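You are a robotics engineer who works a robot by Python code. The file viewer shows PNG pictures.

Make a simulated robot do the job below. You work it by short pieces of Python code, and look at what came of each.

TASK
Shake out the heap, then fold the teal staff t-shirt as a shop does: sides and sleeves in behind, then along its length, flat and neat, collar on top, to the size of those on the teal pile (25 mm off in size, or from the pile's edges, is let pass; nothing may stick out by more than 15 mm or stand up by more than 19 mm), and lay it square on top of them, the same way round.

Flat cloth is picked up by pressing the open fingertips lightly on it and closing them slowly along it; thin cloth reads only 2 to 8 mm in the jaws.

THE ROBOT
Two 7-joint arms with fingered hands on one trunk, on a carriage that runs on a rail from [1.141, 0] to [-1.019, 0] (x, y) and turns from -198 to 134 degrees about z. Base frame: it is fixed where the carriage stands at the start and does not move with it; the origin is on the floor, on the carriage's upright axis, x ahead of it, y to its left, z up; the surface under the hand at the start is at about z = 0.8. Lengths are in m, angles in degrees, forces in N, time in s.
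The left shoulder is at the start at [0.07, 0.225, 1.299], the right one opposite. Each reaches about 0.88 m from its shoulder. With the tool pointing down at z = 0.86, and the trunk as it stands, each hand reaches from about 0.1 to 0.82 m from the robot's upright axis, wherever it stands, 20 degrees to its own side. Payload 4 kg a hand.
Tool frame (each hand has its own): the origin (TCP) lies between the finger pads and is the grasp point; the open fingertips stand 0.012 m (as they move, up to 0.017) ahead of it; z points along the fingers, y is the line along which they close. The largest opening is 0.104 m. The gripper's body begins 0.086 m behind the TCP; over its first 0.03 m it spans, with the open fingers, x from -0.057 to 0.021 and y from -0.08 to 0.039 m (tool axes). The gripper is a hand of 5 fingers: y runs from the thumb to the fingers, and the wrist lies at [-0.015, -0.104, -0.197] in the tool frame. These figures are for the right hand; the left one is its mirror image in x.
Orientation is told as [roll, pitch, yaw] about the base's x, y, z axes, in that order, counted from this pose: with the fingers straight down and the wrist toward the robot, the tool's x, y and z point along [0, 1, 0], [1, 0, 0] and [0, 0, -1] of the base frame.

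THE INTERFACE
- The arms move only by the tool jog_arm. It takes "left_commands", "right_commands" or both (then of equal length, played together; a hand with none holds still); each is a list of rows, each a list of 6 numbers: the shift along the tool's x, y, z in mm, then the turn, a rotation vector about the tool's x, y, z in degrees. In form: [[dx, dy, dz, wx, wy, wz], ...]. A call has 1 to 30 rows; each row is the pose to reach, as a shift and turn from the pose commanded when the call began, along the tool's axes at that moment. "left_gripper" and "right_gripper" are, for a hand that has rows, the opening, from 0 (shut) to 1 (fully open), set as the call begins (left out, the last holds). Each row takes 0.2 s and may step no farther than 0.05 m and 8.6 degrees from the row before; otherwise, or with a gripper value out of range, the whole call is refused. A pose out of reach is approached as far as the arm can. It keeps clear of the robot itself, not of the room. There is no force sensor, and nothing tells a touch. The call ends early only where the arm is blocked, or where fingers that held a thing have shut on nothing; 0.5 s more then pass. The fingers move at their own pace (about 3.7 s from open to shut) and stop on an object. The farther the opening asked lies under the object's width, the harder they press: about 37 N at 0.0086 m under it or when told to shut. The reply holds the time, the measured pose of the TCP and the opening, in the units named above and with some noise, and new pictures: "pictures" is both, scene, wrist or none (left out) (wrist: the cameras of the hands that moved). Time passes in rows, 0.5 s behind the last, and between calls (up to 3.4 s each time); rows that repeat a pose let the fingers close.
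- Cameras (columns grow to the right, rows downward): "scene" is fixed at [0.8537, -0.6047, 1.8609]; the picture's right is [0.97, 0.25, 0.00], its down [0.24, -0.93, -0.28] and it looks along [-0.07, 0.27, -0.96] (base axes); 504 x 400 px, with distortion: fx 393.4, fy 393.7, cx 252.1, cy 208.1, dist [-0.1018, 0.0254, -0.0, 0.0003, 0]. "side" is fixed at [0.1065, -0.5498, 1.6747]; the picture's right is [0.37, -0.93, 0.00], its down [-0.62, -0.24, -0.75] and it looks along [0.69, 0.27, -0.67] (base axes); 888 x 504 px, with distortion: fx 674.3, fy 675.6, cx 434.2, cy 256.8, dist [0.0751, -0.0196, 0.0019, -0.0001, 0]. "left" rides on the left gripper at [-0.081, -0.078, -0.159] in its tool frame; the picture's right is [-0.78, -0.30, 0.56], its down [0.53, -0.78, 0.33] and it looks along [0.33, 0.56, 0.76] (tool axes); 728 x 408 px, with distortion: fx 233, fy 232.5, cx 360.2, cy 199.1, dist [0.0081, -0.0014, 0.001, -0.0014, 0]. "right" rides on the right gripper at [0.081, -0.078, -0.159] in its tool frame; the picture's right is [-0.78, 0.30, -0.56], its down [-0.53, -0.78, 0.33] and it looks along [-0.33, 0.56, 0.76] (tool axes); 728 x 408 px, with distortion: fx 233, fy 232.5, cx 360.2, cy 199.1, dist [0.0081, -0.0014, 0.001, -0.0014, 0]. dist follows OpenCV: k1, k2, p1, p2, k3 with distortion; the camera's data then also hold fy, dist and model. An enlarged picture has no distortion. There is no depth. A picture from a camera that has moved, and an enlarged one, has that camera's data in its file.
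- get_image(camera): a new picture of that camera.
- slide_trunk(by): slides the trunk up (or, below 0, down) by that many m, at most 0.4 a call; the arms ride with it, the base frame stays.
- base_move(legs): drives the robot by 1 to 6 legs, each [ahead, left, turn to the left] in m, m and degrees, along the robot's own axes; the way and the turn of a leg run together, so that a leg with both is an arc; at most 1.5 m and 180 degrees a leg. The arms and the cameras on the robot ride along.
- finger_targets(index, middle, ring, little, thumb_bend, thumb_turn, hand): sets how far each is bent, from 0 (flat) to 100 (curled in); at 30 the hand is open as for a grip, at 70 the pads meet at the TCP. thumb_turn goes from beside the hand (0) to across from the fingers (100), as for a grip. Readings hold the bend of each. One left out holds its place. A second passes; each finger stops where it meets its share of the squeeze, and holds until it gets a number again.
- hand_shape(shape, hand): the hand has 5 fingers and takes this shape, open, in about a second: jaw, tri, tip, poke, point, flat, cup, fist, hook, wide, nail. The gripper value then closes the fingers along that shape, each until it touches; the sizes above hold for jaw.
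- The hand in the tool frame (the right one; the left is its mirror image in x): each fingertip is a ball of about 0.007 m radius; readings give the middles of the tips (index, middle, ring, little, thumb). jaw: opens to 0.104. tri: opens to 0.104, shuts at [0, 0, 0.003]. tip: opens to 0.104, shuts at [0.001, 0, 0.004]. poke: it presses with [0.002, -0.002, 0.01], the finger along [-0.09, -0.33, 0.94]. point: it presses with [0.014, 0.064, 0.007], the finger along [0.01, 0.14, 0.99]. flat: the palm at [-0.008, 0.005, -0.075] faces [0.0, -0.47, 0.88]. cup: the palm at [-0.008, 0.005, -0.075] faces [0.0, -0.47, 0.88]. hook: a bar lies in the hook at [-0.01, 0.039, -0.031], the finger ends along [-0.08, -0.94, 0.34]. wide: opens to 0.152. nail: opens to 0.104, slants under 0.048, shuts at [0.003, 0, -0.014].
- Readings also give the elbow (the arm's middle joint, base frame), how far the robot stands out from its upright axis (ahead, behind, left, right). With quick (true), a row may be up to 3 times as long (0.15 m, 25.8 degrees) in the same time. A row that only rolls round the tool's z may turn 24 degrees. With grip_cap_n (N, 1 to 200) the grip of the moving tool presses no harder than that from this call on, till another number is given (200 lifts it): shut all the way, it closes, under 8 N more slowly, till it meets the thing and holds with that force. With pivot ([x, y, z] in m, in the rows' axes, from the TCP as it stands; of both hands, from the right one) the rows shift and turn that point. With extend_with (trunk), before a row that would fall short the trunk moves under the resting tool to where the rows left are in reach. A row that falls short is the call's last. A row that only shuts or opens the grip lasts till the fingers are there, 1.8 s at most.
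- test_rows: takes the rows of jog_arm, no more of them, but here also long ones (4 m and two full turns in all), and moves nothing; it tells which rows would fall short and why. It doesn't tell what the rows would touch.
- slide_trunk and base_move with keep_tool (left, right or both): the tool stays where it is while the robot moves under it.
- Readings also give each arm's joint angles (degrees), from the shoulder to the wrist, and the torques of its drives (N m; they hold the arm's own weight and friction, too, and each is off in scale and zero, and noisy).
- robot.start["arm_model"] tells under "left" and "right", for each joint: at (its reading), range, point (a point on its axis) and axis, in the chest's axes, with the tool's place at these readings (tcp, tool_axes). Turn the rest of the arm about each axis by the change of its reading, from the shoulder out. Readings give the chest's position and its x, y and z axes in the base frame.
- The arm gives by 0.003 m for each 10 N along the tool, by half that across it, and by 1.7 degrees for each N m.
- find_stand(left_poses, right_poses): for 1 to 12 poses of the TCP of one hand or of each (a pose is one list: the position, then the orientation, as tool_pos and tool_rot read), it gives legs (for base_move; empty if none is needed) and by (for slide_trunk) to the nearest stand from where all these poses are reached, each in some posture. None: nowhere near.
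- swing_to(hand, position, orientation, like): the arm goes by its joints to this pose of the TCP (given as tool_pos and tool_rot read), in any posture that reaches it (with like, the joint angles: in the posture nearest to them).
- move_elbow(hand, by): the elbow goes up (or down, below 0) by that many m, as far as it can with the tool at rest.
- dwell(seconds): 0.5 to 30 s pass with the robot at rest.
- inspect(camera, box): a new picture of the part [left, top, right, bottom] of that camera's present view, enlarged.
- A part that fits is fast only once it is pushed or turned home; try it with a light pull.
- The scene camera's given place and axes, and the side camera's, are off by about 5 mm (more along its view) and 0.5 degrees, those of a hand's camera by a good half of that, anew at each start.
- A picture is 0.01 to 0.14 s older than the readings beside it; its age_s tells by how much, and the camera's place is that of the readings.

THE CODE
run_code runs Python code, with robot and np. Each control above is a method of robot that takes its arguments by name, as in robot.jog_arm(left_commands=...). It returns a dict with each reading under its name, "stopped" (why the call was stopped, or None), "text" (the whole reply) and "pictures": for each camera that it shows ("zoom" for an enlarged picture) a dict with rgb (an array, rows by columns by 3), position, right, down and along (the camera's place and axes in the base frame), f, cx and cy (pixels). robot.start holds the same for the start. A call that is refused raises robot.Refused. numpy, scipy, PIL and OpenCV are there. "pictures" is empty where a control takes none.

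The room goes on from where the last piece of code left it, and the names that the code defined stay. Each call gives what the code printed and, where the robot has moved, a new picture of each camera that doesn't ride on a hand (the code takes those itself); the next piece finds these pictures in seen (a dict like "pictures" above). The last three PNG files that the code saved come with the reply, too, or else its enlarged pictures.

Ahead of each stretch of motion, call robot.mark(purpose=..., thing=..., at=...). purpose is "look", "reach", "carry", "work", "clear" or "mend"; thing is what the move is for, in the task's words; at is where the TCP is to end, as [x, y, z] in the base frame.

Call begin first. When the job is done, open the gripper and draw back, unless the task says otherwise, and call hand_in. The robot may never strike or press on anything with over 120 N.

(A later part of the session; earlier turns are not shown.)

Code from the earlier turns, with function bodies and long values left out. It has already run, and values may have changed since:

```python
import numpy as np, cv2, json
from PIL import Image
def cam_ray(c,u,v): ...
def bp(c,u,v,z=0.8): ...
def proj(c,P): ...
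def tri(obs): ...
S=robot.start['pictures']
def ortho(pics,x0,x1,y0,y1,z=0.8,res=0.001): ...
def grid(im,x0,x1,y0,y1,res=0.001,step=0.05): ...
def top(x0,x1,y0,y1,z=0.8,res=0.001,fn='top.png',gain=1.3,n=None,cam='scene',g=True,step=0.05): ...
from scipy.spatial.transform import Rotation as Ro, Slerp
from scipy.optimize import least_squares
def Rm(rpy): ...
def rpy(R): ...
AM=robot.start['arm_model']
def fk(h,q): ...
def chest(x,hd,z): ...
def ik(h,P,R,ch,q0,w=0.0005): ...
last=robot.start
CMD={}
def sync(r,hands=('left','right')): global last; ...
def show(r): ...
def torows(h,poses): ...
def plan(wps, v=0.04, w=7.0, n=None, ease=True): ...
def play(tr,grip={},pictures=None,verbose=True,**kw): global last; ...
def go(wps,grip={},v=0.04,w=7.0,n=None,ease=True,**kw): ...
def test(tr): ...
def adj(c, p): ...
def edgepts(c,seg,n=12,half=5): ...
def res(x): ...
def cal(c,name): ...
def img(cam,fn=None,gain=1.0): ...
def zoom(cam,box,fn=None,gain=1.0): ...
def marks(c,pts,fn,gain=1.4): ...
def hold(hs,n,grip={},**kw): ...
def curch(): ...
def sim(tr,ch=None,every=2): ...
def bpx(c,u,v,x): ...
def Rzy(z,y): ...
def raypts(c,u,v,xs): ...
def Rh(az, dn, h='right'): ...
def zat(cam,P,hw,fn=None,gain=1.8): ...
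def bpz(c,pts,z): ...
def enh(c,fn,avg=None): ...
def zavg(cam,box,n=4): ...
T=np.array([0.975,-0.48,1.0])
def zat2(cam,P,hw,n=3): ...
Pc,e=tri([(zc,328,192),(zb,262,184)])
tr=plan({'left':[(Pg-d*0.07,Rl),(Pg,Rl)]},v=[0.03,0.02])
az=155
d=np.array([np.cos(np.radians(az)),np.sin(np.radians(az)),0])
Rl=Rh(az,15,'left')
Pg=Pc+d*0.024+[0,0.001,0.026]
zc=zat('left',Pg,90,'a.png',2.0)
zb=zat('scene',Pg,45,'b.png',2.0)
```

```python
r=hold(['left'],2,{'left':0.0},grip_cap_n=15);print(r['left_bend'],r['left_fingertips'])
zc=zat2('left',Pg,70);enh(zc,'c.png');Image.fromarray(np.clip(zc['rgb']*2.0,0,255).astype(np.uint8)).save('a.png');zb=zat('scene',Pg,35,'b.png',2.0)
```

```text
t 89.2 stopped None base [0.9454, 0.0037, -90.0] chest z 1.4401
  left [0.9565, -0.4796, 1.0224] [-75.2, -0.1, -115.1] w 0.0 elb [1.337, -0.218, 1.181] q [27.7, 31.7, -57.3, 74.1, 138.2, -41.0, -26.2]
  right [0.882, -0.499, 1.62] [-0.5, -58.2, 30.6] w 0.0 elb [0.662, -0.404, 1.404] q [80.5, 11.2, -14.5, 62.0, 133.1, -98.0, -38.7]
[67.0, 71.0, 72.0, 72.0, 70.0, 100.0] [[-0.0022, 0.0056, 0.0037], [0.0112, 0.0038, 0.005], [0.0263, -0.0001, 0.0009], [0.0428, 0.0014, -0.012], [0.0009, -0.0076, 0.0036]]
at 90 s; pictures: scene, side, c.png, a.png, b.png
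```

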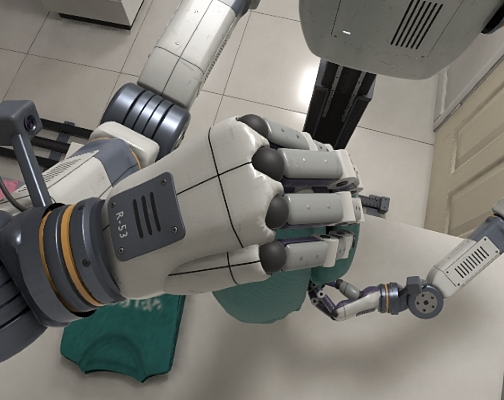

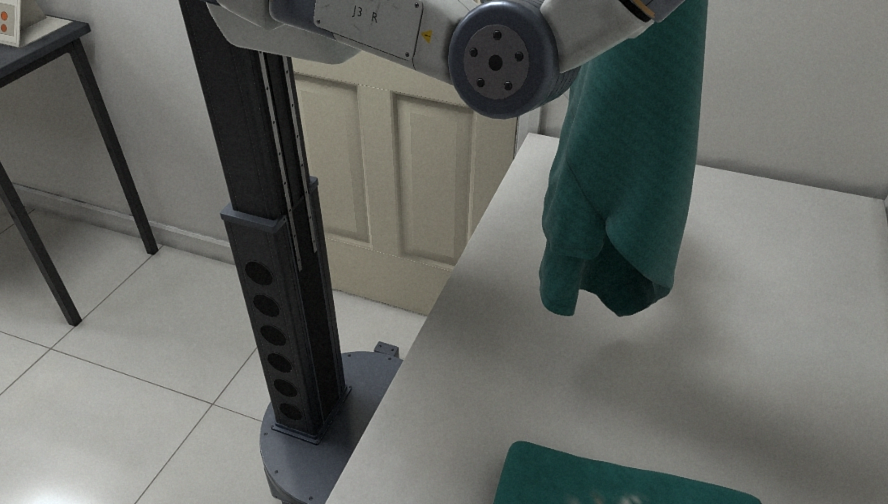

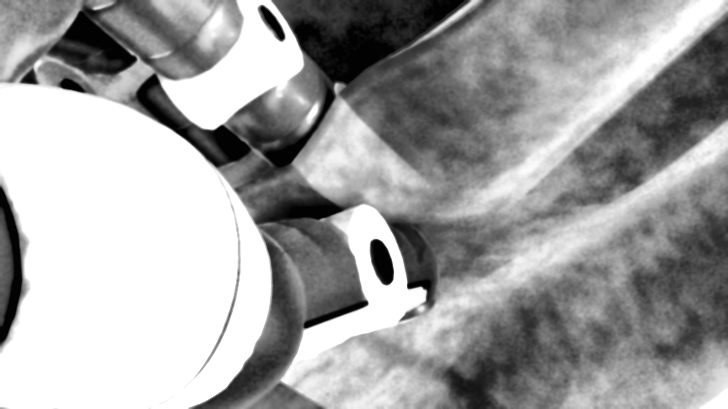

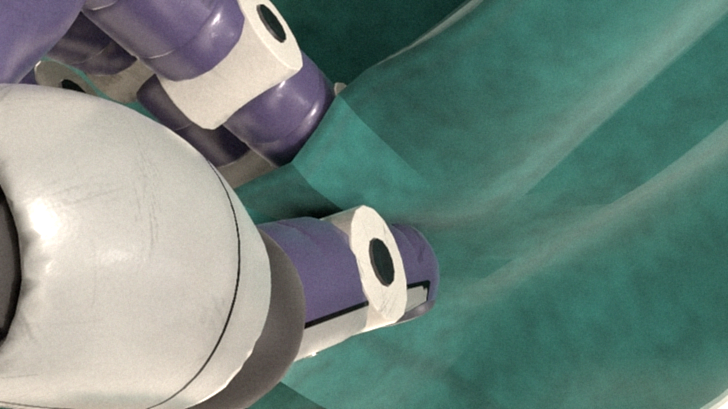

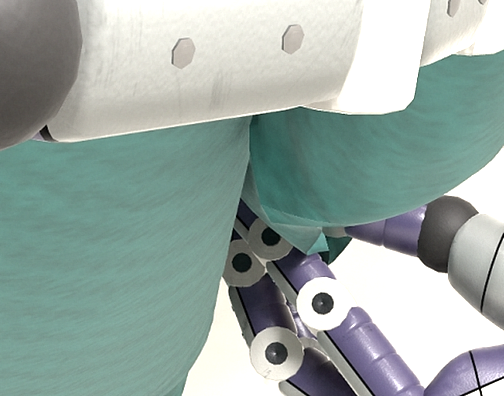

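```python
tr=plan({'right':[([0.83,-0.54,1.63],Rm([0,-55,10])),([0.775,-0.60,1.54],Rm([0,-48,-15])),([0.77,-0.62,1.48],Rm([0,-45,-25]))],
         'left':[([1.14,-0.54,1.17],Rm([-45,-15,-110])),([1.31,-0.60,1.38],Rm([-12,-35,-105])),([1.362,-0.62,1.48],Rm([0,-45,-100]))]},v=0.04,w=7)
print([round(float(np.linalg.norm(a[0]-b[0])),3) for a,b in zip(tr['left'],tr['right'])])
sim(tr,every=3);r=test(tr)
```

```text
[0.598, 0.589, 0.58, 0.571, 0.564, 0.558, 0.555, 0.552, 0.548, 0.545, 0.544, 0.546, 0.55, 0.557, 0.565, 0.575, 0.586, 0.592]
right 0 [ 0.88 -0.5   1.62] err 0.000 0.0 elb [ 0.66 -0.4   1.41] q [ 81.  12. -14.  62. 133. -98. -38.]
right 3 [ 0.85 -0.52  1.63] err 0.000 0.0 elb [ 0.63 -0.4   1.41] q [ 81.  17. -14.  64. 129. -94. -37.]
right 6 [ 0.83 -0.54  1.63] err 0.000 0.0 elb [ 0.6  -0.39  1.41] q [ 81.  21. -14.  66. 124. -91. -36.]
right 9 [ 0.8  -0.56  1.61] err 0.000 0.0 elb [ 0.58 -0.38  1.4 ] q [ 79.  26. -15.  70. 119. -87. -36.]
right 12 [ 0.78 -0.59  1.56] err 0.000 0.0 elb [ 0.55 -0.36  1.37] q [ 72.  31. -14.  76. 113. -82. -36.]
right 15 [ 0.77 -0.61  1.51] err 0.000 0.0 elb [ 0.53 -0.33  1.33] q [ 64.  35. -15.  84. 106. -74. -34.]
right 17 [ 0.77 -0.62  1.48] err 0.000 0.0 elb [ 0.52 -0.32  1.32] q [ 60.  36. -15.  87. 102. -71. -33.]
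left 0 [ 0.97 -0.48  1.03] err 0.000 0.0 elb [ 1.35 -0.22  1.19] q [ 28.  34. -57.  77. 137. -39. -25.]
left 3 [ 1.06 -0.51  1.09] err 0.000 0.0 elb [ 1.42 -0.2   1.25] q [ 33.  50. -56.  91. 132. -33. -21.]
left 6 [ 1.14 -0.54  1.17] err 0.000 0.0 elb [ 1.47 -0.18  1.32] q [ 39.  64. -54.  99. 126. -31. -17.]
left 9 [ 1.22 -0.57  1.25] err 0.000 0.0 elb [ 1.5  -0.15  1.38] q [ 45.  75. -52. 105. 117. -27. -10.]
left 12 [ 1.28 -0.59  1.34] err 0.000 0.0 elb [ 1.51 -0.13  1.41] q [ 53.  82. -48. 106. 104. -27.  -2.]
left 15 [ 1.34 -0.61  1.44] err 0.000 0.0 elb [ 1.51 -0.12  1.43] q [ 60.  83. -43. 106.  80. -29.  14.]
left 17 [ 1.36 -0.62  1.48] err 0.000 0.0 elb [ 1.51 -0.13  1.43] q [ 62.  82. -41. 105.  69. -32.  21.]
every row is in reach
left fingertips at the last pose, as now bent (base frame): [[1.36, -0.625, 1.481], [1.373, -0.626, 1.479], [1.39, -0.625, 1.479], [1.407, -0.62, 1.49], [1.365, -0.617, 1.471]]
right fingertips at the last pose, as now bent (base frame): [[0.78, -0.616, 1.48], [0.771, -0.63, 1.478], [0.761, -0.644, 1.48], [0.747, -0.654, 1.49], [0.768, -0.618, 1.471]]
at 90 s; pictures: scene, side
```

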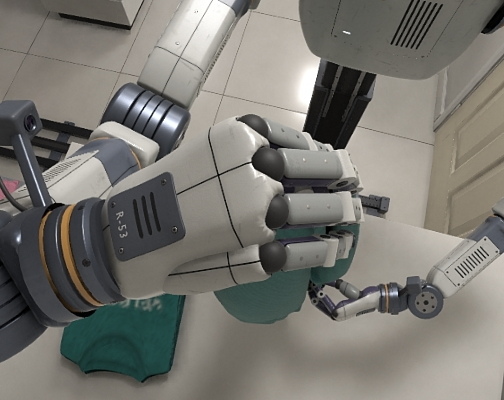

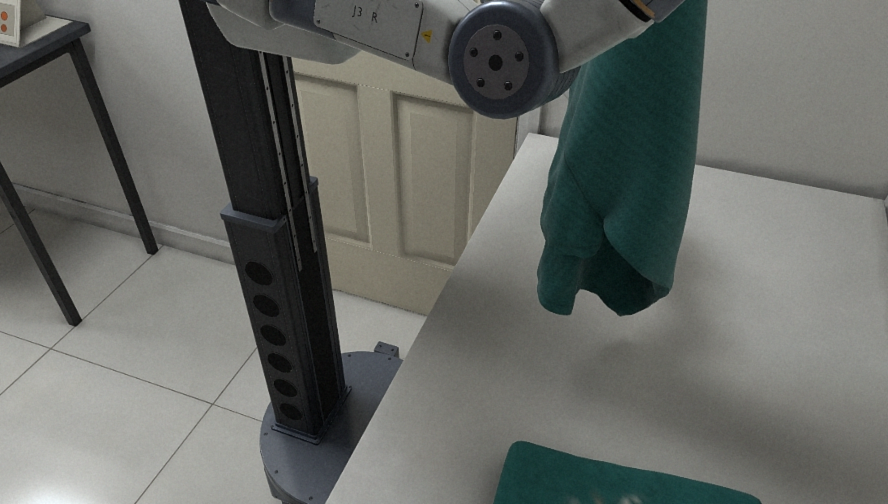

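```python
def ik_elb(h,P,R,ch,q0,dz):
    q,e,a,pts=ik(h,P,R,ch,q0);z0=pts[3][2];c,C=ch;Pl=C.T@(np.array(P)-c);Rl_=C.T@R;rg=np.array(AM[h]['range'])
    for k in range(1,5):
        def f(q):
            p,r,pt=fk(h,q);return np.r_[(p-Pl)*10,Ro.from_matrix(r@Rl_.T).as_rotvec()*2,((C@pt[3]+c)[2]-z0-dz*k/4)*2]
        q=least_squares(f,np.clip(q,rg[:,0]+2.1,rg[:,1]-2.1),bounds=(rg[:,0]+2,rg[:,1]-2)).x
    return q
def simq(h,poses,q,ch=None,every=3,pr=True):
    mx=0
    for i,(p,R) in enumerate(poses):
        q,e,a,pts=ik(h,p,R,ch or curch(),q);mx=max(mx,pts[3][0])
        if pr and (i%every==0 or i==len(poses)-1): print(h,i,np.round(p,2),'err %.3f %.1f'%(e,a),'elb',pts[3].round(2),'q',q.round(0))
    return q,mx
def chain(start,wps,**kw):
    sv=dict(CMD);CMD.update(start);t=plan(wps,**kw);CMD.update(sv);return t
tr2=chain({h:tr[h][-1] for h in tr},{'right':[([0.77,-0.81,1.42],Rm([0,-50,-55])),([0.77,-0.55,1.10],Rm([0,-40,-35])),([0.77,-0.27,0.84],Rm([0,-30,-25]))],
 'left':[([1.362,-0.81,1.42],Rm([0,-55,-90])),([1.362,-0.55,1.10],Rm([0,-40,-90])),([1.362,-0.27,0.84],Rm([0,-25,-90]))]},v=0.05)
for dz in (-0.04,):
    q=ik_elb('left',*CMD['left'],curch(),np.array(last['left_joint angles']),dz);print(dz,q.round(0))
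    q,mx=simq('left',tr['left']+tr2['left'],q);print(mx)
q,mx=simq('right',tr['right']+tr2['right'],np.array(last['right_joint angles']),every=5)
```

```text
-0.04 [ 17.  23. -35.  74. 113. -52. -15.]
left 0 [ 0.97 -0.48  1.03] err 0.000 0.0 elb [ 1.31 -0.18  1.15] q [ 17.  25. -34.  77. 112. -51. -14.]
left 3 [ 1.06 -0.51  1.09] err 0.000 0.0 elb [ 1.38 -0.17  1.19] q [ 18.  39. -30.  91. 107. -47.  -8.]
left 6 [ 1.14 -0.54  1.17] err 0.000 0.0 elb [ 1.43 -0.16  1.24] q [ 20.  51. -24.  99. 103. -46.  -6.]
left 9 [ 1.22 -0.57  1.25] err 0.000 0.0 elb [ 1.47 -0.15  1.29] q [ 22.  62. -17. 105.  98. -42.  -2.]
left 12 [ 1.28 -0.59  1.34] err 0.000 0.0 elb [ 1.49 -0.14  1.34] q [ 26.  70. -12. 106.  91. -40.   1.]
left 15 [ 1.34 -0.61  1.44] err 0.000 0.0 elb [ 1.5  -0.14  1.37] q [ 35.  73. -10. 106.  76. -41.  10.]
left 18 [ 1.36 -0.64  1.48] err 0.000 0.0 elb [ 1.48 -0.18  1.36] q [ 46.  67. -14. 102.  63. -44.  13.]
left 21 [ 1.36 -0.77  1.45] err 0.000 0.0 elb [ 1.42 -0.28  1.33] q [ 58.  47. -23.  79.  48. -35.   6.]
left 24 [ 1.36 -0.81  1.41] err 0.000 0.0 elb [ 1.39 -0.3   1.3 ] q [ 54.  40. -21.  73.  36. -27.   9.]
left 27 [ 1.36 -0.75  1.32] err 0.000 0.0 elb [ 1.4  -0.24  1.25] q [ 38.  43. -15.  85.  32. -28.  15.]
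left 30 [ 1.36 -0.66  1.22] err 0.000 0.0 elb [ 1.41 -0.14  1.21] q [ 12.  45.  -3.  99.  26. -26.  20.]
left 33 [ 1.36 -0.57  1.12] err 0.000 0.0 elb [ 1.4  -0.04  1.19] q [-12.  41.   6. 106.  23. -18.  19.]
left 36 [ 1.36 -0.48  1.03] err 0.000 0.0 elb [1.38 0.03 1.19] q [-26.  37.   9. 106.  21.  -9.  18.]
left 39 [ 1.36 -0.4   0.95] err 0.000 0.0 elb [1.36 0.08 1.2 ] q [-37.  34.   8. 101.  19.   2.  16.]
left 42 [ 1.36 -0.31  0.87] err 0.000 0.0 elb [1.35 0.11 1.21] q [-43.  31.   5.  92.  17.  13.  15.]
left 44 [ 1.36 -0.27  0.84] err 0.000 0.0 elb [1.34 0.12 1.21] q [-44.  30.   3.  86.  16.  18.  14.]
1.4960389185167728
right 0 [ 0.88 -0.5   1.62] err 0.000 0.0 elb [ 0.66 -0.4   1.41] q [ 81.  12. -14.  62. 133. -98. -38.]
right 5 [ 0.84 -0.53  1.63] err 0.000 0.0 elb [ 0.61 -0.39  1.41] q [ 81.  20. -14.  65. 126. -92. -37.]
right 10 [ 0.79 -0.57  1.59] err 0.000 0.0 elb [ 0.57 -0.37  1.39] q [ 77.  28. -15.  72. 117. -86. -36.]
right 15 [ 0.77 -0.61  1.51] err 0.000 0.0 elb [ 0.53 -0.33  1.33] q [ 64.  35. -15.  84. 106. -74. -34.]
right 20 [ 0.77 -0.74  1.46] err 0.000 0.0 elb [ 0.56 -0.35  1.34] q [ 66.  29. -20.  69.  92. -60. -39.]
right 25 [ 0.77 -0.8   1.38] err 0.000 0.0 elb [ 0.58 -0.35  1.3 ] q [ 59.  25. -23.  67.  81. -43. -38.]
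right 30 [ 0.77 -0.66  1.22] err 0.000 0.0 elb [ 0.54 -0.23  1.2 ] q [ 30.  34. -17.  89.  92. -44. -50.]
right 35 [ 0.77 -0.51  1.06] err 0.000 0.0 elb [ 0.53 -0.1   1.16] q [  1.  35. -10.  97. 103. -46. -74.]
right 40 [ 0.77 -0.37  0.92] err 0.000 0.0 elb [0.55 0.01 1.15] q [-19.  30.  -7.  94. 107. -50. -99.]
right 44 [ 0.77 -0.27  0.84] err 0.000 0.0 elb [0.58 0.05 1.16] q [ -27.   25.   -7.   84.  109.  -53. -117.]
at 90 s; pictures: none, as the robot has not moved
```

```python
tr=plan({'right':[([0.83,-0.56,1.63],Rm([0,-55,0])),([0.775,-0.67,1.53],Rm([0,-50,-25])),([0.77,-0.72,1.47],Rm([0,-48,-38]))],
         'left':[([1.13,-0.58,1.17],Rm([-45,-15,-105])),([1.31,-0.68,1.38],Rm([-12,-35,-95])),([1.362,-0.72,1.47],Rm([0,-48,-88]))]},v=0.04,w=7)
print([round(float(np.linalg.norm(a[0]-b[0])),3) for a,b in zip(tr['left'],tr['right'])])
q=ik_elb('left',*CMD['left'],curch(),np.array(last['left_joint angles']),-0.055);print(q.round(0))
q,mx=simq('left',tr['left'],q);print(mx)
```

```text
[0.598, 0.589, 0.578, 0.569, 0.561, 0.555, 0.55, 0.547, 0.542, 0.539, 0.537, 0.538, 0.542, 0.548, 0.556, 0.565, 0.577, 0.587, 0.592]
[ 14.  17. -24.  74. 102. -59. -12.]
left 0 [ 0.97 -0.49  1.03] err 0.000 0.0 elb [ 1.27 -0.17  1.13] q [ 14.  19. -24.  77. 101. -58. -11.]
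left 3 [ 1.05 -0.53  1.09] err 0.000 0.0 elb [ 1.33 -0.17  1.16] q [ 16.  29. -20.  89.  95. -54.  -4.]
left 6 [ 1.12 -0.58  1.16] err 0.000 0.0 elb [ 1.38 -0.18  1.19] q [ 21.  38. -15.  95.  88. -53.   1.]
left 9 [ 1.2  -0.62  1.24] err 0.000 0.0 elb [ 1.41 -0.19  1.23] q [ 27.  46. -12.  99.  78. -52.   7.]
left 12 [ 1.27 -0.66  1.33] err 0.000 0.0 elb [ 1.43 -0.21  1.27] q [ 36.  50. -11.  98.  68. -53.  10.]
left 15 [ 1.33 -0.69  1.41] err 0.000 0.0 elb [ 1.43 -0.24  1.3 ] q [ 46.  50. -12.  95.  53. -53.  12.]
left 18 [ 1.36 -0.72  1.47] err 0.000 0.0 elb [ 1.42 -0.27  1.31] q [ 52.  47. -13.  93.  36. -51.  16.]
1.4333424117587672
at 90 s; pictures: none, as the robot has not moved
```

```python
robot.mark(purpose='work',thing='shake out the teal t-shirt',at=[1.362,-0.72,1.47])
r=robot.move_elbow(hand='left',by=-0.055);last=r;show(r)
r=test(tr)
def part(tr,a,b=None): return {h:tr[h][a:b] for h in tr}
if last['left_elbow'][0]<1.29:
    r=play(tr);print(r['left_fingertips'],r['right_fingertips'])
    c=img('left','a.png',1.4);c=img('right','b.png',1.4)
```

```text
t 91.7 stopped None base [0.9454, 0.0037, -90.0] chest z 1.44
  left [0.9554, -0.4791, 1.0222] [-75.2, -0.1, -115.1] w 0.0 elb [1.275, -0.171, 1.132] q [15.0, 19.3, -28.2, 74.2, 106.7, -56.0, -13.3]
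  right [0.8816, -0.4988, 1.6201] [-0.6, -58.2, 30.6] w 0.0 elb [0.662, -0.404, 1.404] q [80.5, 11.2, -14.5, 62.0, 133.1, -98.0, -38.7]
every row is in reach
left fingertips at the last pose, as now bent (base frame): [[1.361, -0.726, 1.471], [1.374, -0.724, 1.47], [1.39, -0.719, 1.469], [1.406, -0.71, 1.479], [1.364, -0.717, 1.461]]
right fingertips at the last pose, as now bent (base frame): [[0.78, -0.718, 1.47], [0.769, -0.73, 1.468], [0.755, -0.741, 1.47], [0.74, -0.748, 1.48], [0.769, -0.717, 1.461]]
t 96.7 stopped None base [0.9454, 0.0037, -90.0] chest z 1.4404
  left [1.3635, -0.7194, 1.4695] [-0.3, -48.0, -87.7] w 0.0 elb [1.429, -0.26, 1.323] q [53.3, 50.1, -17.1, 93.1, 36.5, -49.0, 19.8]
  right [0.7714, -0.7194, 1.4709] [0.1, -48.2, -37.8] w 0.0 elb [0.552, -0.346, 1.331] q [64.7, 31.3, -20.9, 74.5, 93.2, -58.0, -35.9]
[[-0.0016, 0.0041, 0.0042], [0.0112, 0.0038, 0.005], [0.0263, -0.0001, 0.0009], [0.0428, 0.0014, -0.012], [0.0009, -0.0076, 0.0036]] [[0.0058, 0.0038, 0.0049], [-0.0092, -0.0001, 0.0044], [-0.0276, 0.001, 0.0009], [-0.0421, 0.002, -0.0119], [0.0005, -0.0088, 0.0044]]
at 97 s; pictures: scene, side, a.png, b.png
```

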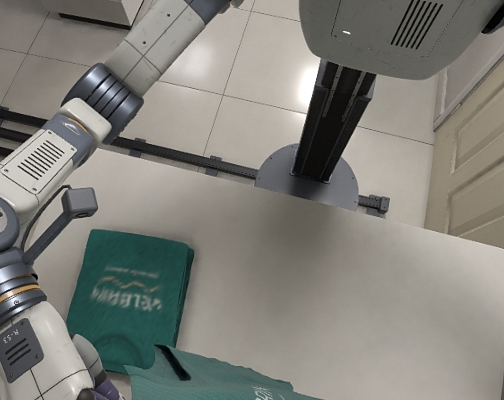

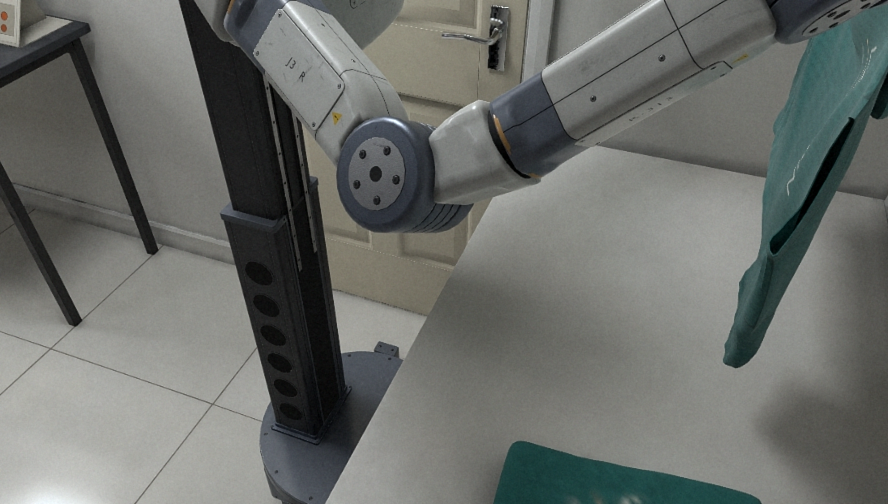

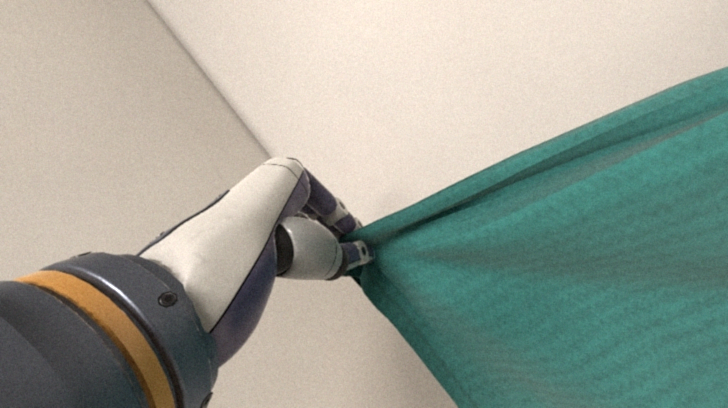

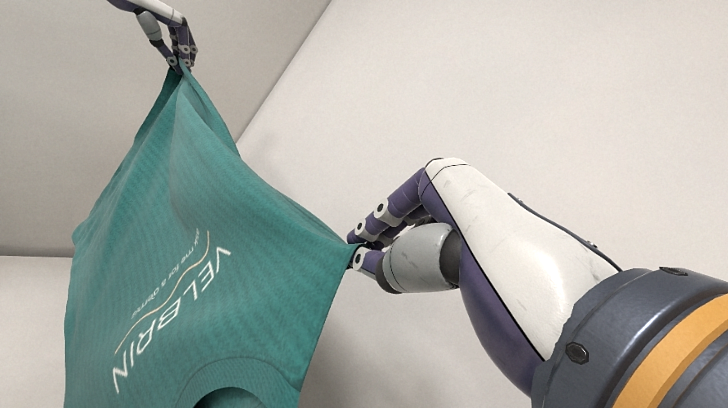

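```python
print(bpx(S['side'],735,365,0.88),bpx(S['side'],735,365,0.92))
tr={h:[] for h in ('left','right')}
offs=[(0.02,0.035),(0.0,0.0),(-0.025,-0.035),(0,0),(0.025,0.04),(0,0),(-0.025,-0.035),(0,0),(0.02,0.035),(0,0.0)]
for h in tr:
    p,R=CMD[h]
    for dy,dz in offs: tr[h].append((p+[0.003 if h=='left' else -0.003,dy,dz],R))
t2=chain({h:tr[h][-1] for h in tr},{'right':[([0.767,-0.865,1.43],Rm([0,-55,-58]))],'left':[([1.365,-0.86,1.43],Rm([0,-58,-86]))]},v=0.03)
tr={h:tr[h]+t2[h] for h in tr}
r=test(tr)
if 'every row is in reach' in r['text']:
    r=play(tr);print(r['left_fingertips'],r['right_fingertips'])
    c=img('left','a.png',1.4);c=img('right','b.png',1.4)
```

```text
[ 0.88       -0.71889226  0.87394311] [ 0.92       -0.72781389  0.83255222]
every row is in reach
left fingertips at the last pose, as now bent (base frame): [[1.365, -0.865, 1.431], [1.377, -0.864, 1.43], [1.393, -0.858, 1.429], [1.408, -0.847, 1.438], [1.367, -0.859, 1.421]]
right fingertips at the last pose, as now bent (base frame): [[0.777, -0.866, 1.431], [0.762, -0.873, 1.428], [0.746, -0.879, 1.43], [0.728, -0.879, 1.439], [0.767, -0.863, 1.421]]
t 103.0 stopped None base [0.9454, 0.0037, -90.0] chest z 1.4407
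  left [1.3661, -0.8587, 1.4304] [0.2, -58.0, -86.2] w 0.0 elb [1.351, -0.337, 1.33] q [63.9, 33.1, -24.3, 57.5, 29.1, -19.4, 10.0]
  right [0.7687, -0.864, 1.4301] [-0.1, -54.8, -57.9] w 0.0 elb [0.63, -0.385, 1.345] q [69.7, 17.0, -20.5, 48.1, 83.1, -35.4, -48.9]
[[-0.0016, 0.0041, 0.0042], [0.0112, 0.0038, 0.005], [0.0263, -0.0001, 0.0009], [0.0428, 0.0014, -0.012], [0.0009, -0.0076, 0.0036]] [[0.0058, 0.0038, 0.0049], [-0.0092, -0.0001, 0.0044], [-0.0276, 0.001, 0.0009], [-0.0421, 0.002, -0.0119], [0.0005, -0.0088, 0.0044]]
at 103 s; pictures: scene, side, a.png, b.png
```

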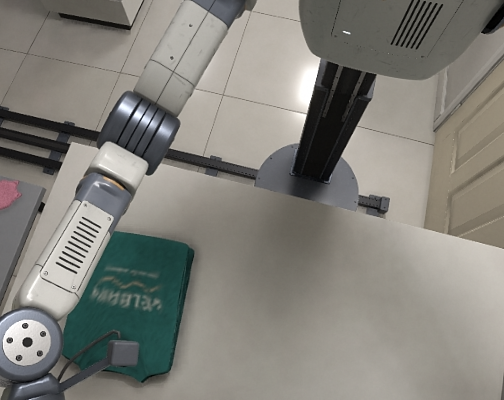

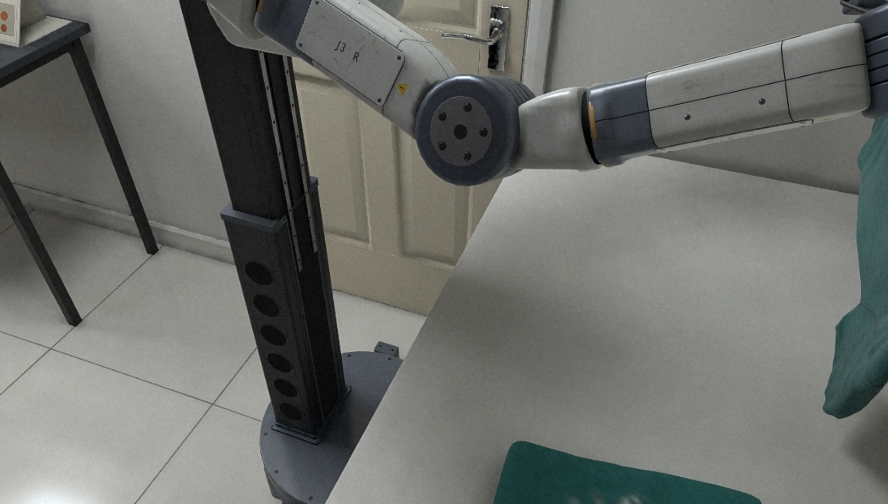

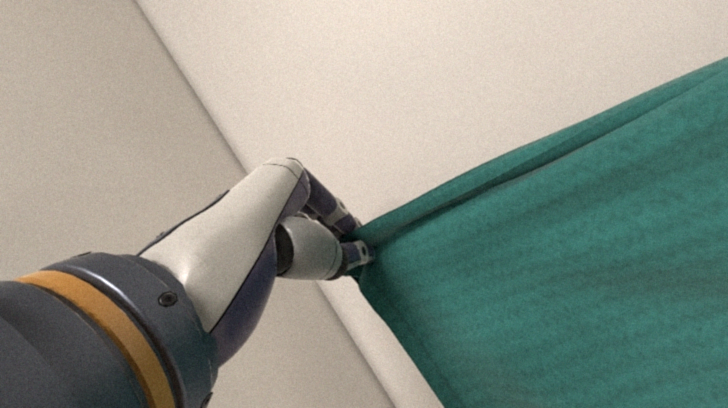

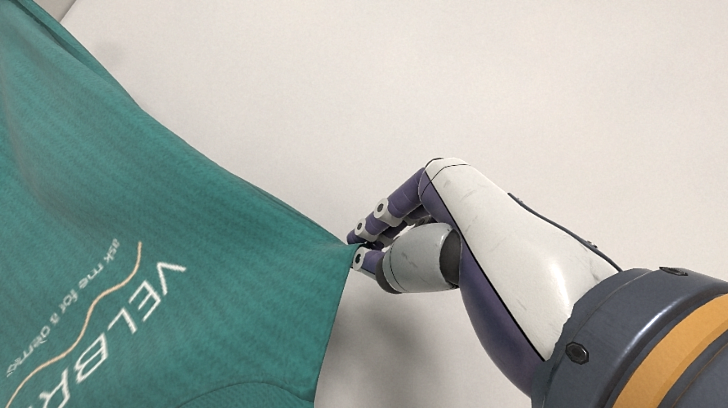

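```python
tr=plan({'right':[([0.767,-0.79,1.375],Rm([0,-53,-52])),([0.767,-0.53,1.11],Rm([0,-42,-38])),([0.767,-0.265,0.845],Rm([0,-35,-30]))],
 'left':[([1.366,-0.785,1.375],Rm([0,-55,-87])),([1.366,-0.52,1.11],Rm([0,-42,-88])),([1.366,-0.255,0.845],Rm([0,-35,-88]))]},v=0.04)
sim(tr,every=6);r=test(tr)
robot.mark(purpose='carry',thing='teal t-shirt, laid flat on its front',at=[0.767,-0.265,0.845])
if 'every row is in reach' in r['text']:
    r=play(tr);print(r['left_fingertips'],r['right_fingertips'])
    im=top(0.65,1.5,-0.95,-0.15,fn='a.png',gain=1.5);im=top(0.65,1.5,-0.95,-0.15,fn='b.png',gain=1.6,cam='side',n=2)
```

```text
right 0 [ 0.77 -0.85  1.42] err 0.000 0.0 elb [ 0.62 -0.38  1.33] q [ 67.  19. -20.  53.  83. -36. -47.]
right 6 [ 0.77 -0.68  1.27] err 0.000 0.0 elb [ 0.53 -0.24  1.21] q [ 33.  35. -18.  91.  90. -38. -44.]
right 12 [ 0.77 -0.52  1.1 ] err 0.000 0.0 elb [ 0.51 -0.09  1.17] q [  0.  38. -11. 103. 104. -39. -69.]
right 18 [ 0.77 -0.35  0.93] err 0.000 0.0 elb [0.55 0.03 1.17] q [ -24.   31.   -7.   96.  117.  -45. -106.]
right 22 [ 0.77 -0.26  0.85] err 0.000 0.0 elb [0.58 0.06 1.16] q [ -29.   25.   -6.   82.  119.  -53. -125.]
left 0 [ 1.37 -0.85  1.42] err 0.000 0.0 elb [ 1.36 -0.33  1.32] q [ 60.  34. -22.  62.  27. -21.  12.]
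left 6 [ 1.37 -0.67  1.27] err 0.000 0.0 elb [ 1.39 -0.16  1.2 ] q [ 16.  41.   1. 101.  23. -29.  18.]
left 12 [ 1.37 -0.51  1.1 ] err 0.000 0.0 elb [1.37 0.02 1.18] q [-23.  35.  14. 112.  22. -14.  16.]
left 18 [ 1.37 -0.34  0.93] err 0.000 0.0 elb [1.33 0.12 1.21] q [-43.  28.  10.  97.  18.  16.  13.]
left 22 [ 1.37 -0.26  0.85] err 0.000 0.0 elb [1.32 0.13 1.2 ] q [-43.  25.   4.  79.  15.  34.  13.]
every row is in reach
left fingertips at the last pose, as now bent (base frame): [[1.365, -0.26, 0.844], [1.378, -0.259, 0.843], [1.394, -0.254, 0.844], [1.41, -0.248, 0.856], [1.368, -0.25, 0.837]]
right fingertips at the last pose, as now bent (base frame): [[0.776, -0.262, 0.844], [0.765, -0.274, 0.841], [0.755, -0.288, 0.845], [0.742, -0.298, 0.856], [0.763, -0.262, 0.837]]
t 110.5 stopped None base [0.9454, 0.0037, -90.0] chest z 1.4403
  left [1.367, -0.2542, 0.8446] [-0.3, -35.0, -87.9] w 0.0 elb [1.308, 0.129, 1.2] q [-43.2, 23.3, 7.1, 79.0, 8.5, 33.7, 17.8]
  right [0.7676, -0.2647, 0.845] [0.0, -34.8, -30.2] w 0.0 elb [0.595, 0.066, 1.156] q [-29.4, 22.1, -3.1, 82.8, 115.2, -55.0, -123.2]
[[-0.0016, 0.0041, 0.0042], [0.0112, 0.0038, 0.005], [0.0263, -0.0001, 0.0009], [0.0428, 0.0014, -0.012], [0.0009, -0.0076, 0.0036]] [[0.0058, 0.0038, 0.0049], [-0.0092, -0.0001, 0.0044], [-0.0276, 0.001, 0.0009], [-0.0421, 0.002, -0.0119], [0.0005, -0.0088, 0.0044]]
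at 111 s; pictures: scene, side, a.png, b.png
```

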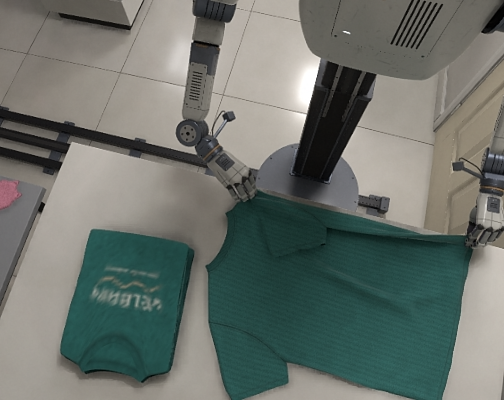

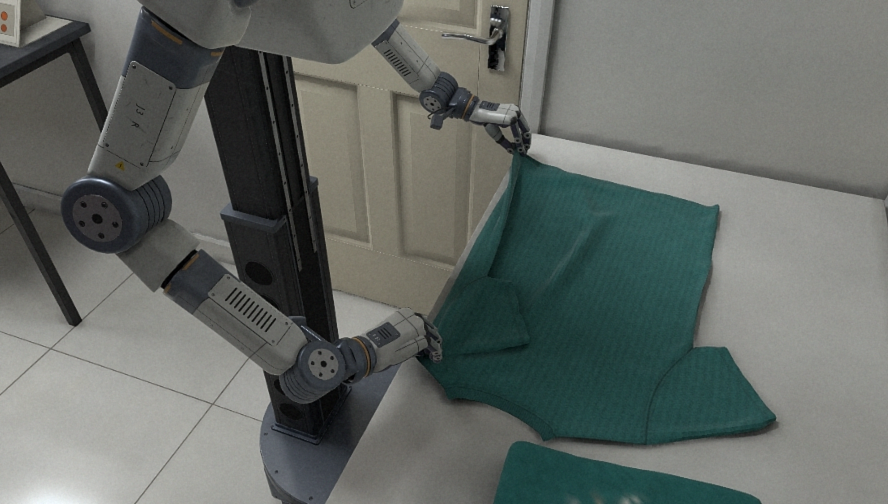

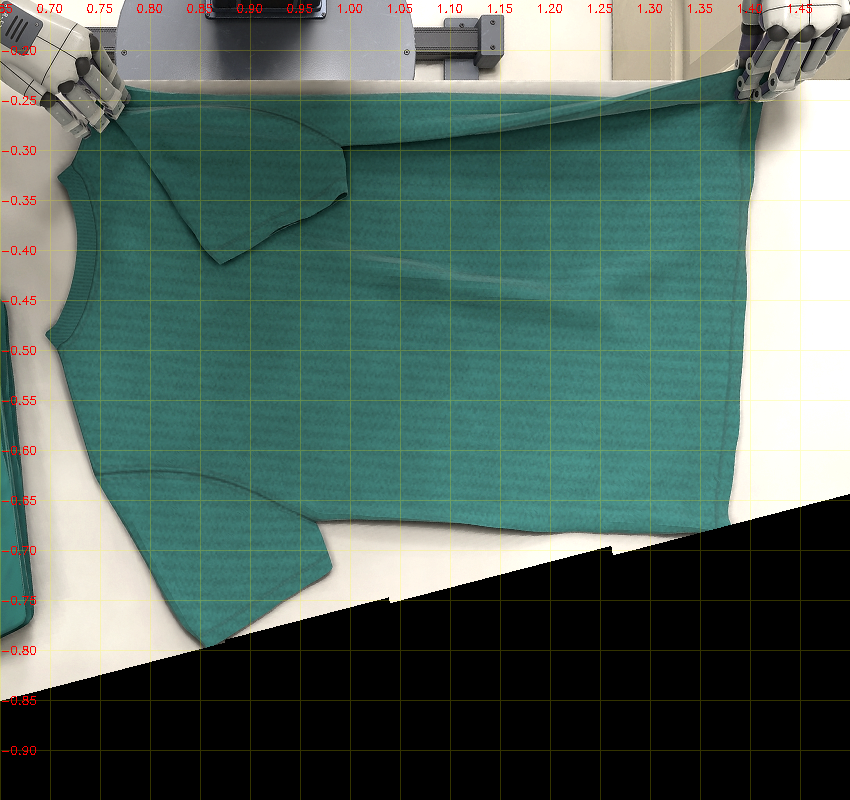

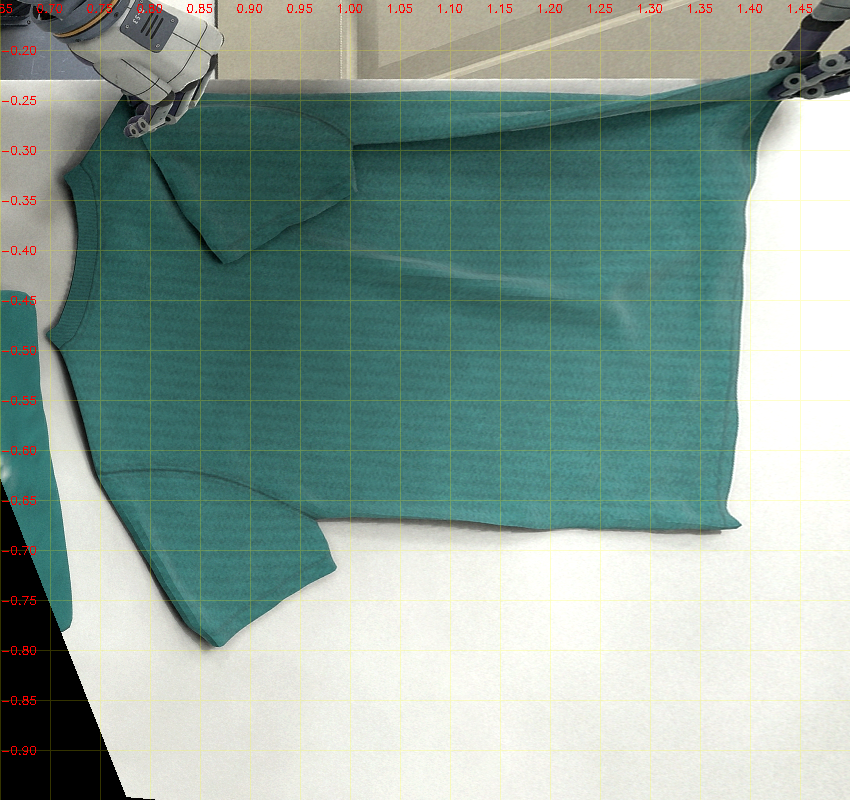

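```python
tr=plan({'right':[([0.766,-0.285,0.828],Rm([0,-28,-20])),([0.766,-0.346,0.825],Rm([0,-18,-5]))],
 'left':[([1.367,-0.295,0.838],Rm([0,-22,-89])),([1.367,-0.386,0.828],Rm([0,0,-92]))]},v=0.016,w=4)
sim(tr,every=4);r=test(tr)
robot.mark(purpose='work',thing='fold the near side of the teal t-shirt in',at=[0.766,-0.346,0.825])
if 'every row is in reach' in r['text']:
    r=play(tr)
    im=top(0.65,1.5,-0.85,-0.15,fn='a.png',gain=1.6);im=top(0.65,1.5,-0.85,-0.15,fn='b.png',gain=1.7,cam='side',n=2);c=img('right','c.png',1.5)
```

```text
right 0 [ 0.77 -0.27  0.84] err 0.000 0.0 elb [0.59 0.06 1.15] q [ -28.   23.   -4.   82.  114.  -55. -123.]
right 4 [ 0.77 -0.29  0.83] err 0.000 0.0 elb [0.57 0.01 1.15] q [ -19.   28.  -12.   80.  104.  -56. -114.]
right 8 [ 0.77 -0.33  0.83] err 0.000 0.0 elb [ 0.56 -0.05  1.14] q [  -7.   30.  -19.   77.   95.  -60. -106.]
right 10 [ 0.77 -0.35  0.82] err 0.000 0.0 elb [ 0.56 -0.07  1.14] q [  -3.   30.  -21.   75.   92.  -62. -105.]
left 0 [ 1.37 -0.26  0.84] err 0.000 0.0 elb [1.31 0.13 1.2 ] q [-43.  24.   7.  81.   8.  30.  18.]
left 4 [ 1.37 -0.31  0.84] err 0.000 0.0 elb [1.36 0.09 1.2 ] q [-39.  33.   2.  88.  11.   6.  22.]
left 8 [ 1.37 -0.37  0.83] err 0.000 0.0 elb [1.41 0.01 1.21] q [-23.  45. -13.  88.  23. -16.  22.]
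left 10 [ 1.37 -0.39  0.83] err 0.000 0.0 elb [ 1.42 -0.02  1.21] q [-16.  48. -19.  85.  30. -21.  21.]
every row is in reach
left fingertips at the last pose, as now bent (base frame): [[1.365, -0.389, 0.824], [1.378, -0.389, 0.824], [1.395, -0.386, 0.827], [1.411, -0.389, 0.84], [1.369, -0.377, 0.824]]
right fingertips at the last pose, as now bent (base frame): [[0.773, -0.34, 0.822], [0.767, -0.355, 0.821], [0.765, -0.372, 0.825], [0.761, -0.387, 0.838], [0.759, -0.344, 0.819]]
t 113.6 stopped None base [0.9454, 0.0037, -90.0] chest z 1.4402
  left [1.3682, -0.385, 0.8279] [0.0, 0.0, -92.1] w 0.0 elb [1.429, -0.031, 1.22] q [-14.8, 50.5, -22.8, 85.2, 26.5, -19.5, 26.9]
  right [0.7666, -0.3447, 0.825] [0.3, -17.8, -5.1] w 0.0 elb [0.557, -0.074, 1.142] q [-3.2, 30.3, -22.4, 75.1, 92.7, -61.4, -104.3]
at 114 s; pictures: scene, side, a.png, b.png, c.png
```

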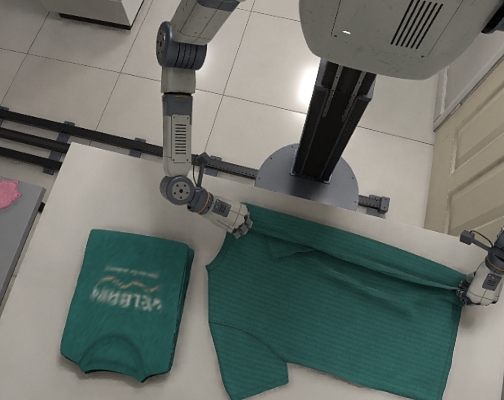

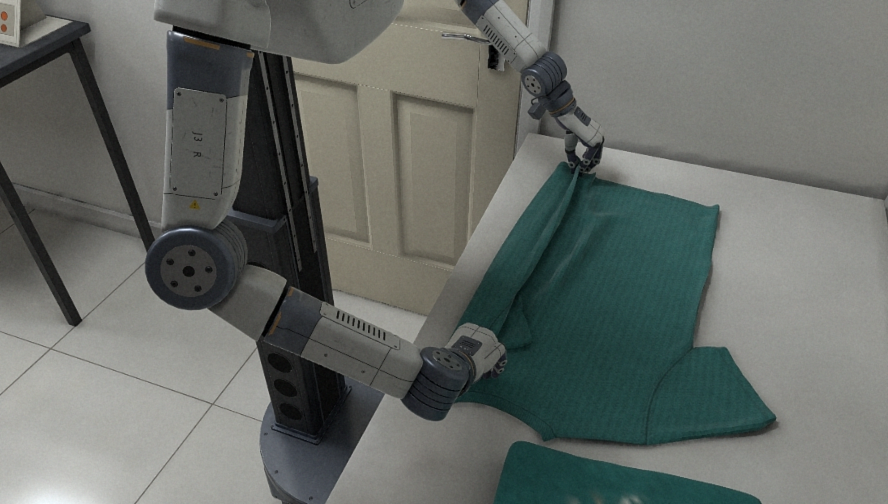

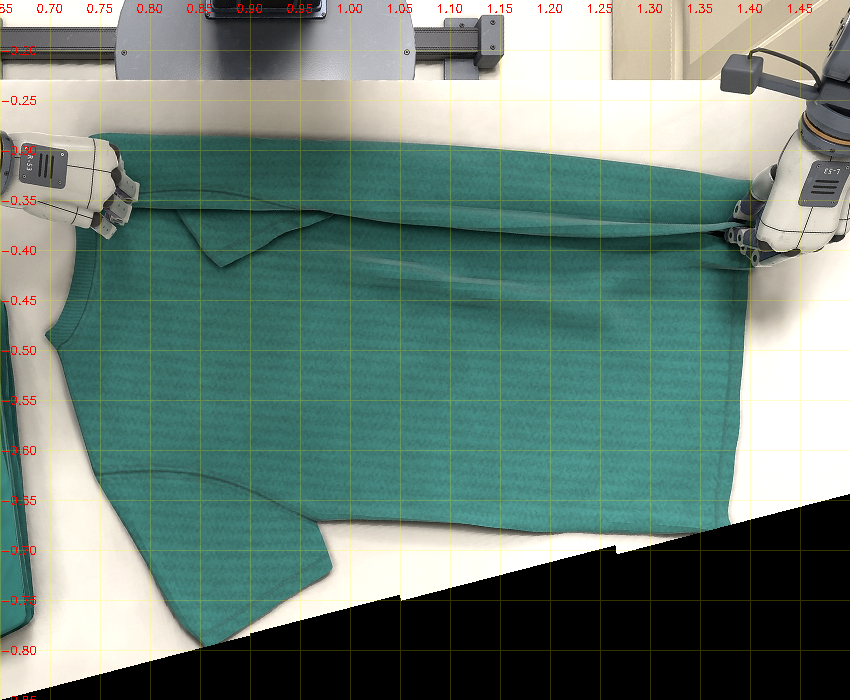

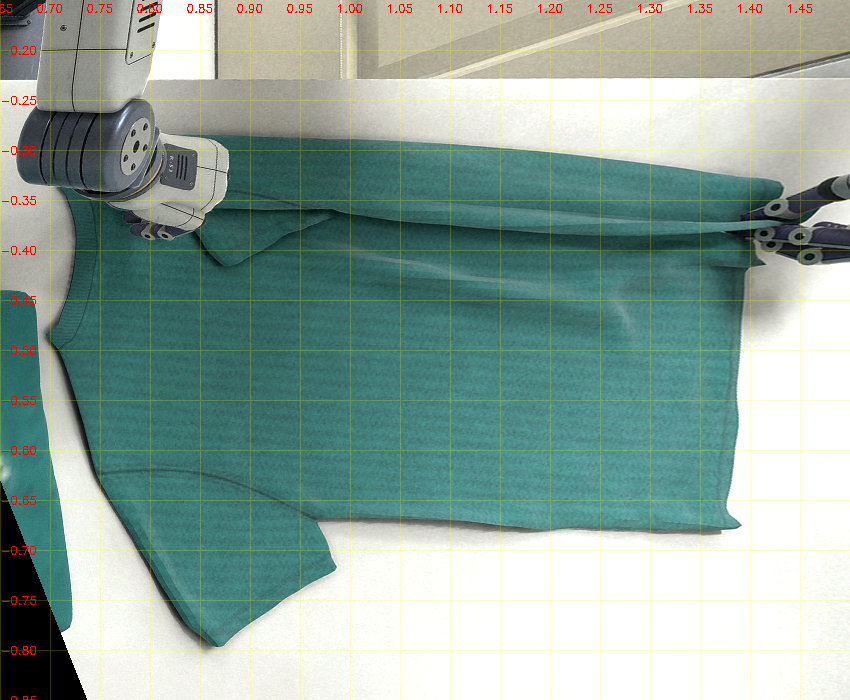

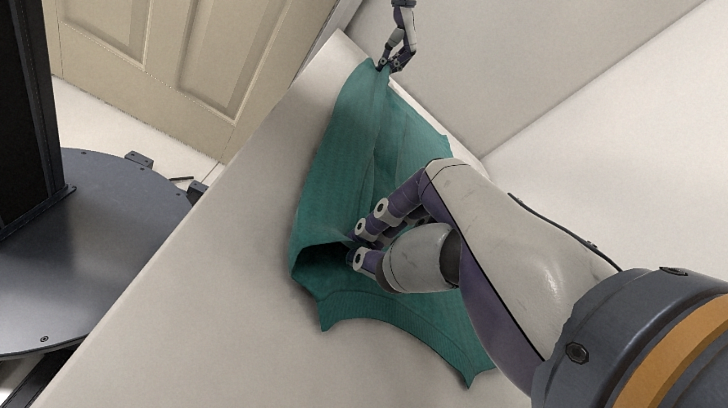

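```python
for k in range(5): img('scene')
zc=zat('left',[1.37,-0.38,0.81],130,'a.png',1.8);zb=zat('scene',[1.35,-0.38,0.81],45,'b.png',1.9);zr=zat('right',[0.80,-0.33,0.81],110,'c.png',1.9)
```

```text
at 114 s; pictures: a.png, b.png, c.png
```

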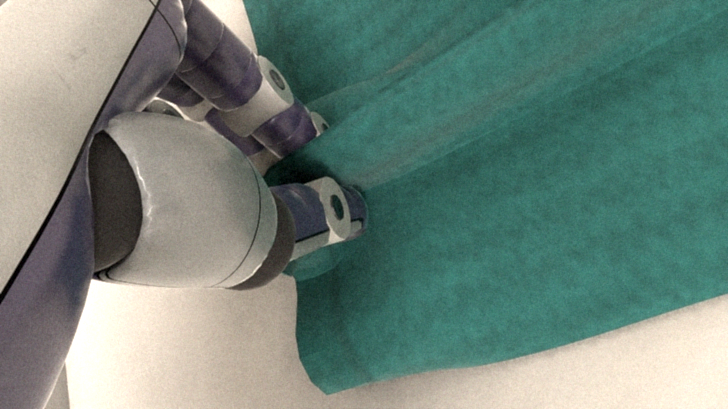

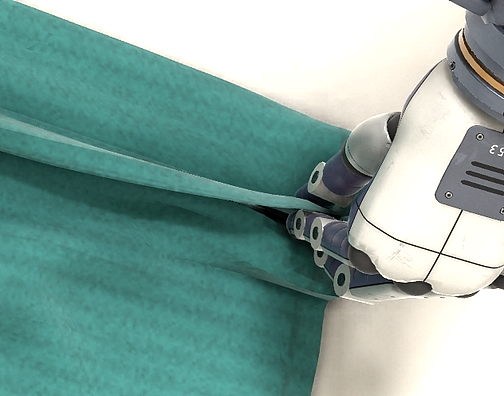

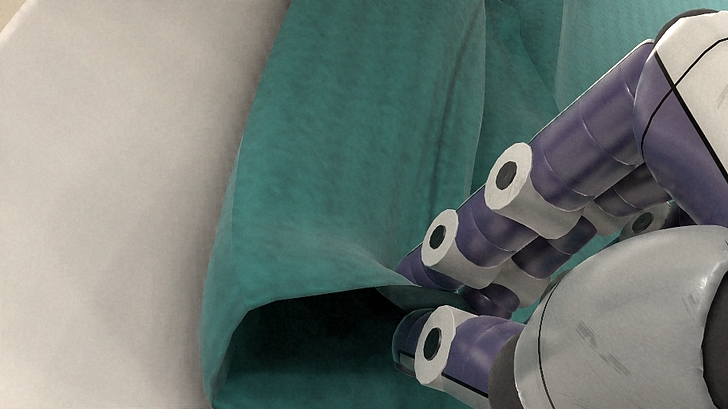

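```python
T=np.array([0.88,-0.40,0.808])
za=zat2('side',T,55);Image.fromarray(np.clip(za['rgb']*2.3,0,255).astype(np.uint8)).save('a.png')
zb=zat2('scene',T,42);Image.fromarray(np.clip(zb['rgb']*2.3,0,255).astype(np.uint8)).save('b.png')
zc=zat2('left',T,60);Image.fromarray(np.clip(zc['rgb']*2.3,0,255).astype(np.uint8)).save('c.png')
```

```text
at 114 s; pictures: a.png, b.png, c.png
```

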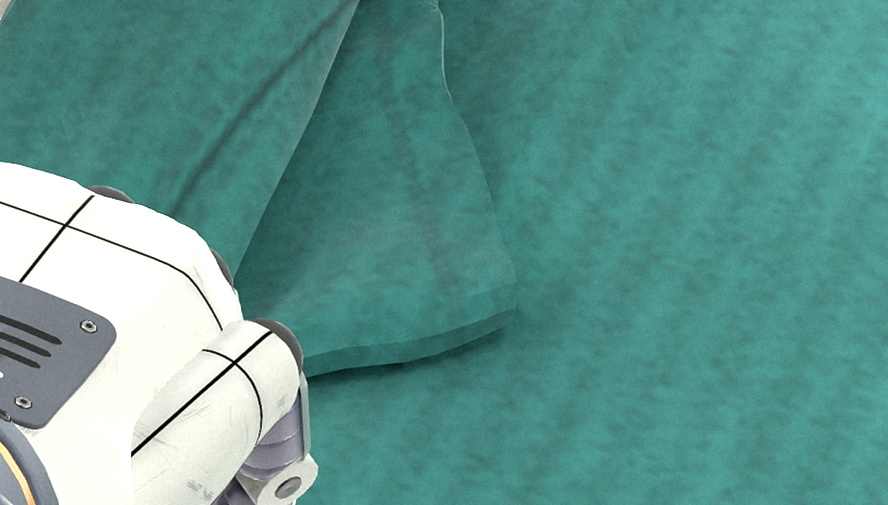

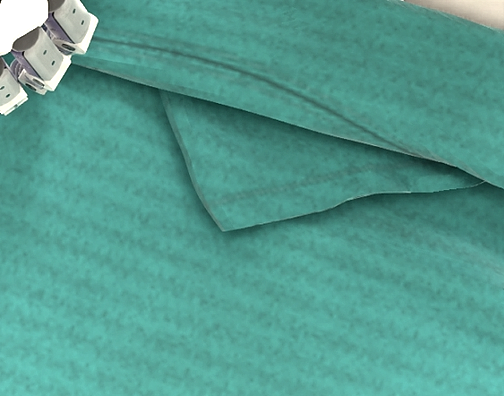

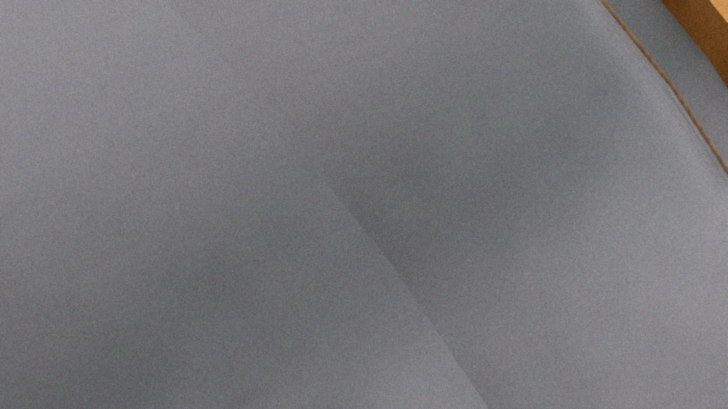

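```python
print('cuff top',tri([(za,515,283),(zb,222,231)]),'\ncuff low',tri([(za,515,310),(zb,222,231)]))
T2=np.array([0.90,-0.70,0.803])
za2=zat2('side',T2,85);Image.fromarray(np.clip(za2['rgb']*1.8,0,255).astype(np.uint8)).save('a.png')
zb2=zat2('scene',T2,55);Image.fromarray(np.clip(zb2['rgb']*1.8,0,255).astype(np.uint8)).save('b.png')
```

```text
cuff top (array([ 0.87028452, -0.41805765,  0.81584238]), [np.float64(0.0016788145032297082), np.float64(0.0016788145032297344)]) 
cuff low (array([ 0.87038575, -0.41776066,  0.80781053]), [np.float64(0.0005943014312877711), np.float64(0.0005943014312876597)])
at 114 s; pictures: a.png, b.png
```

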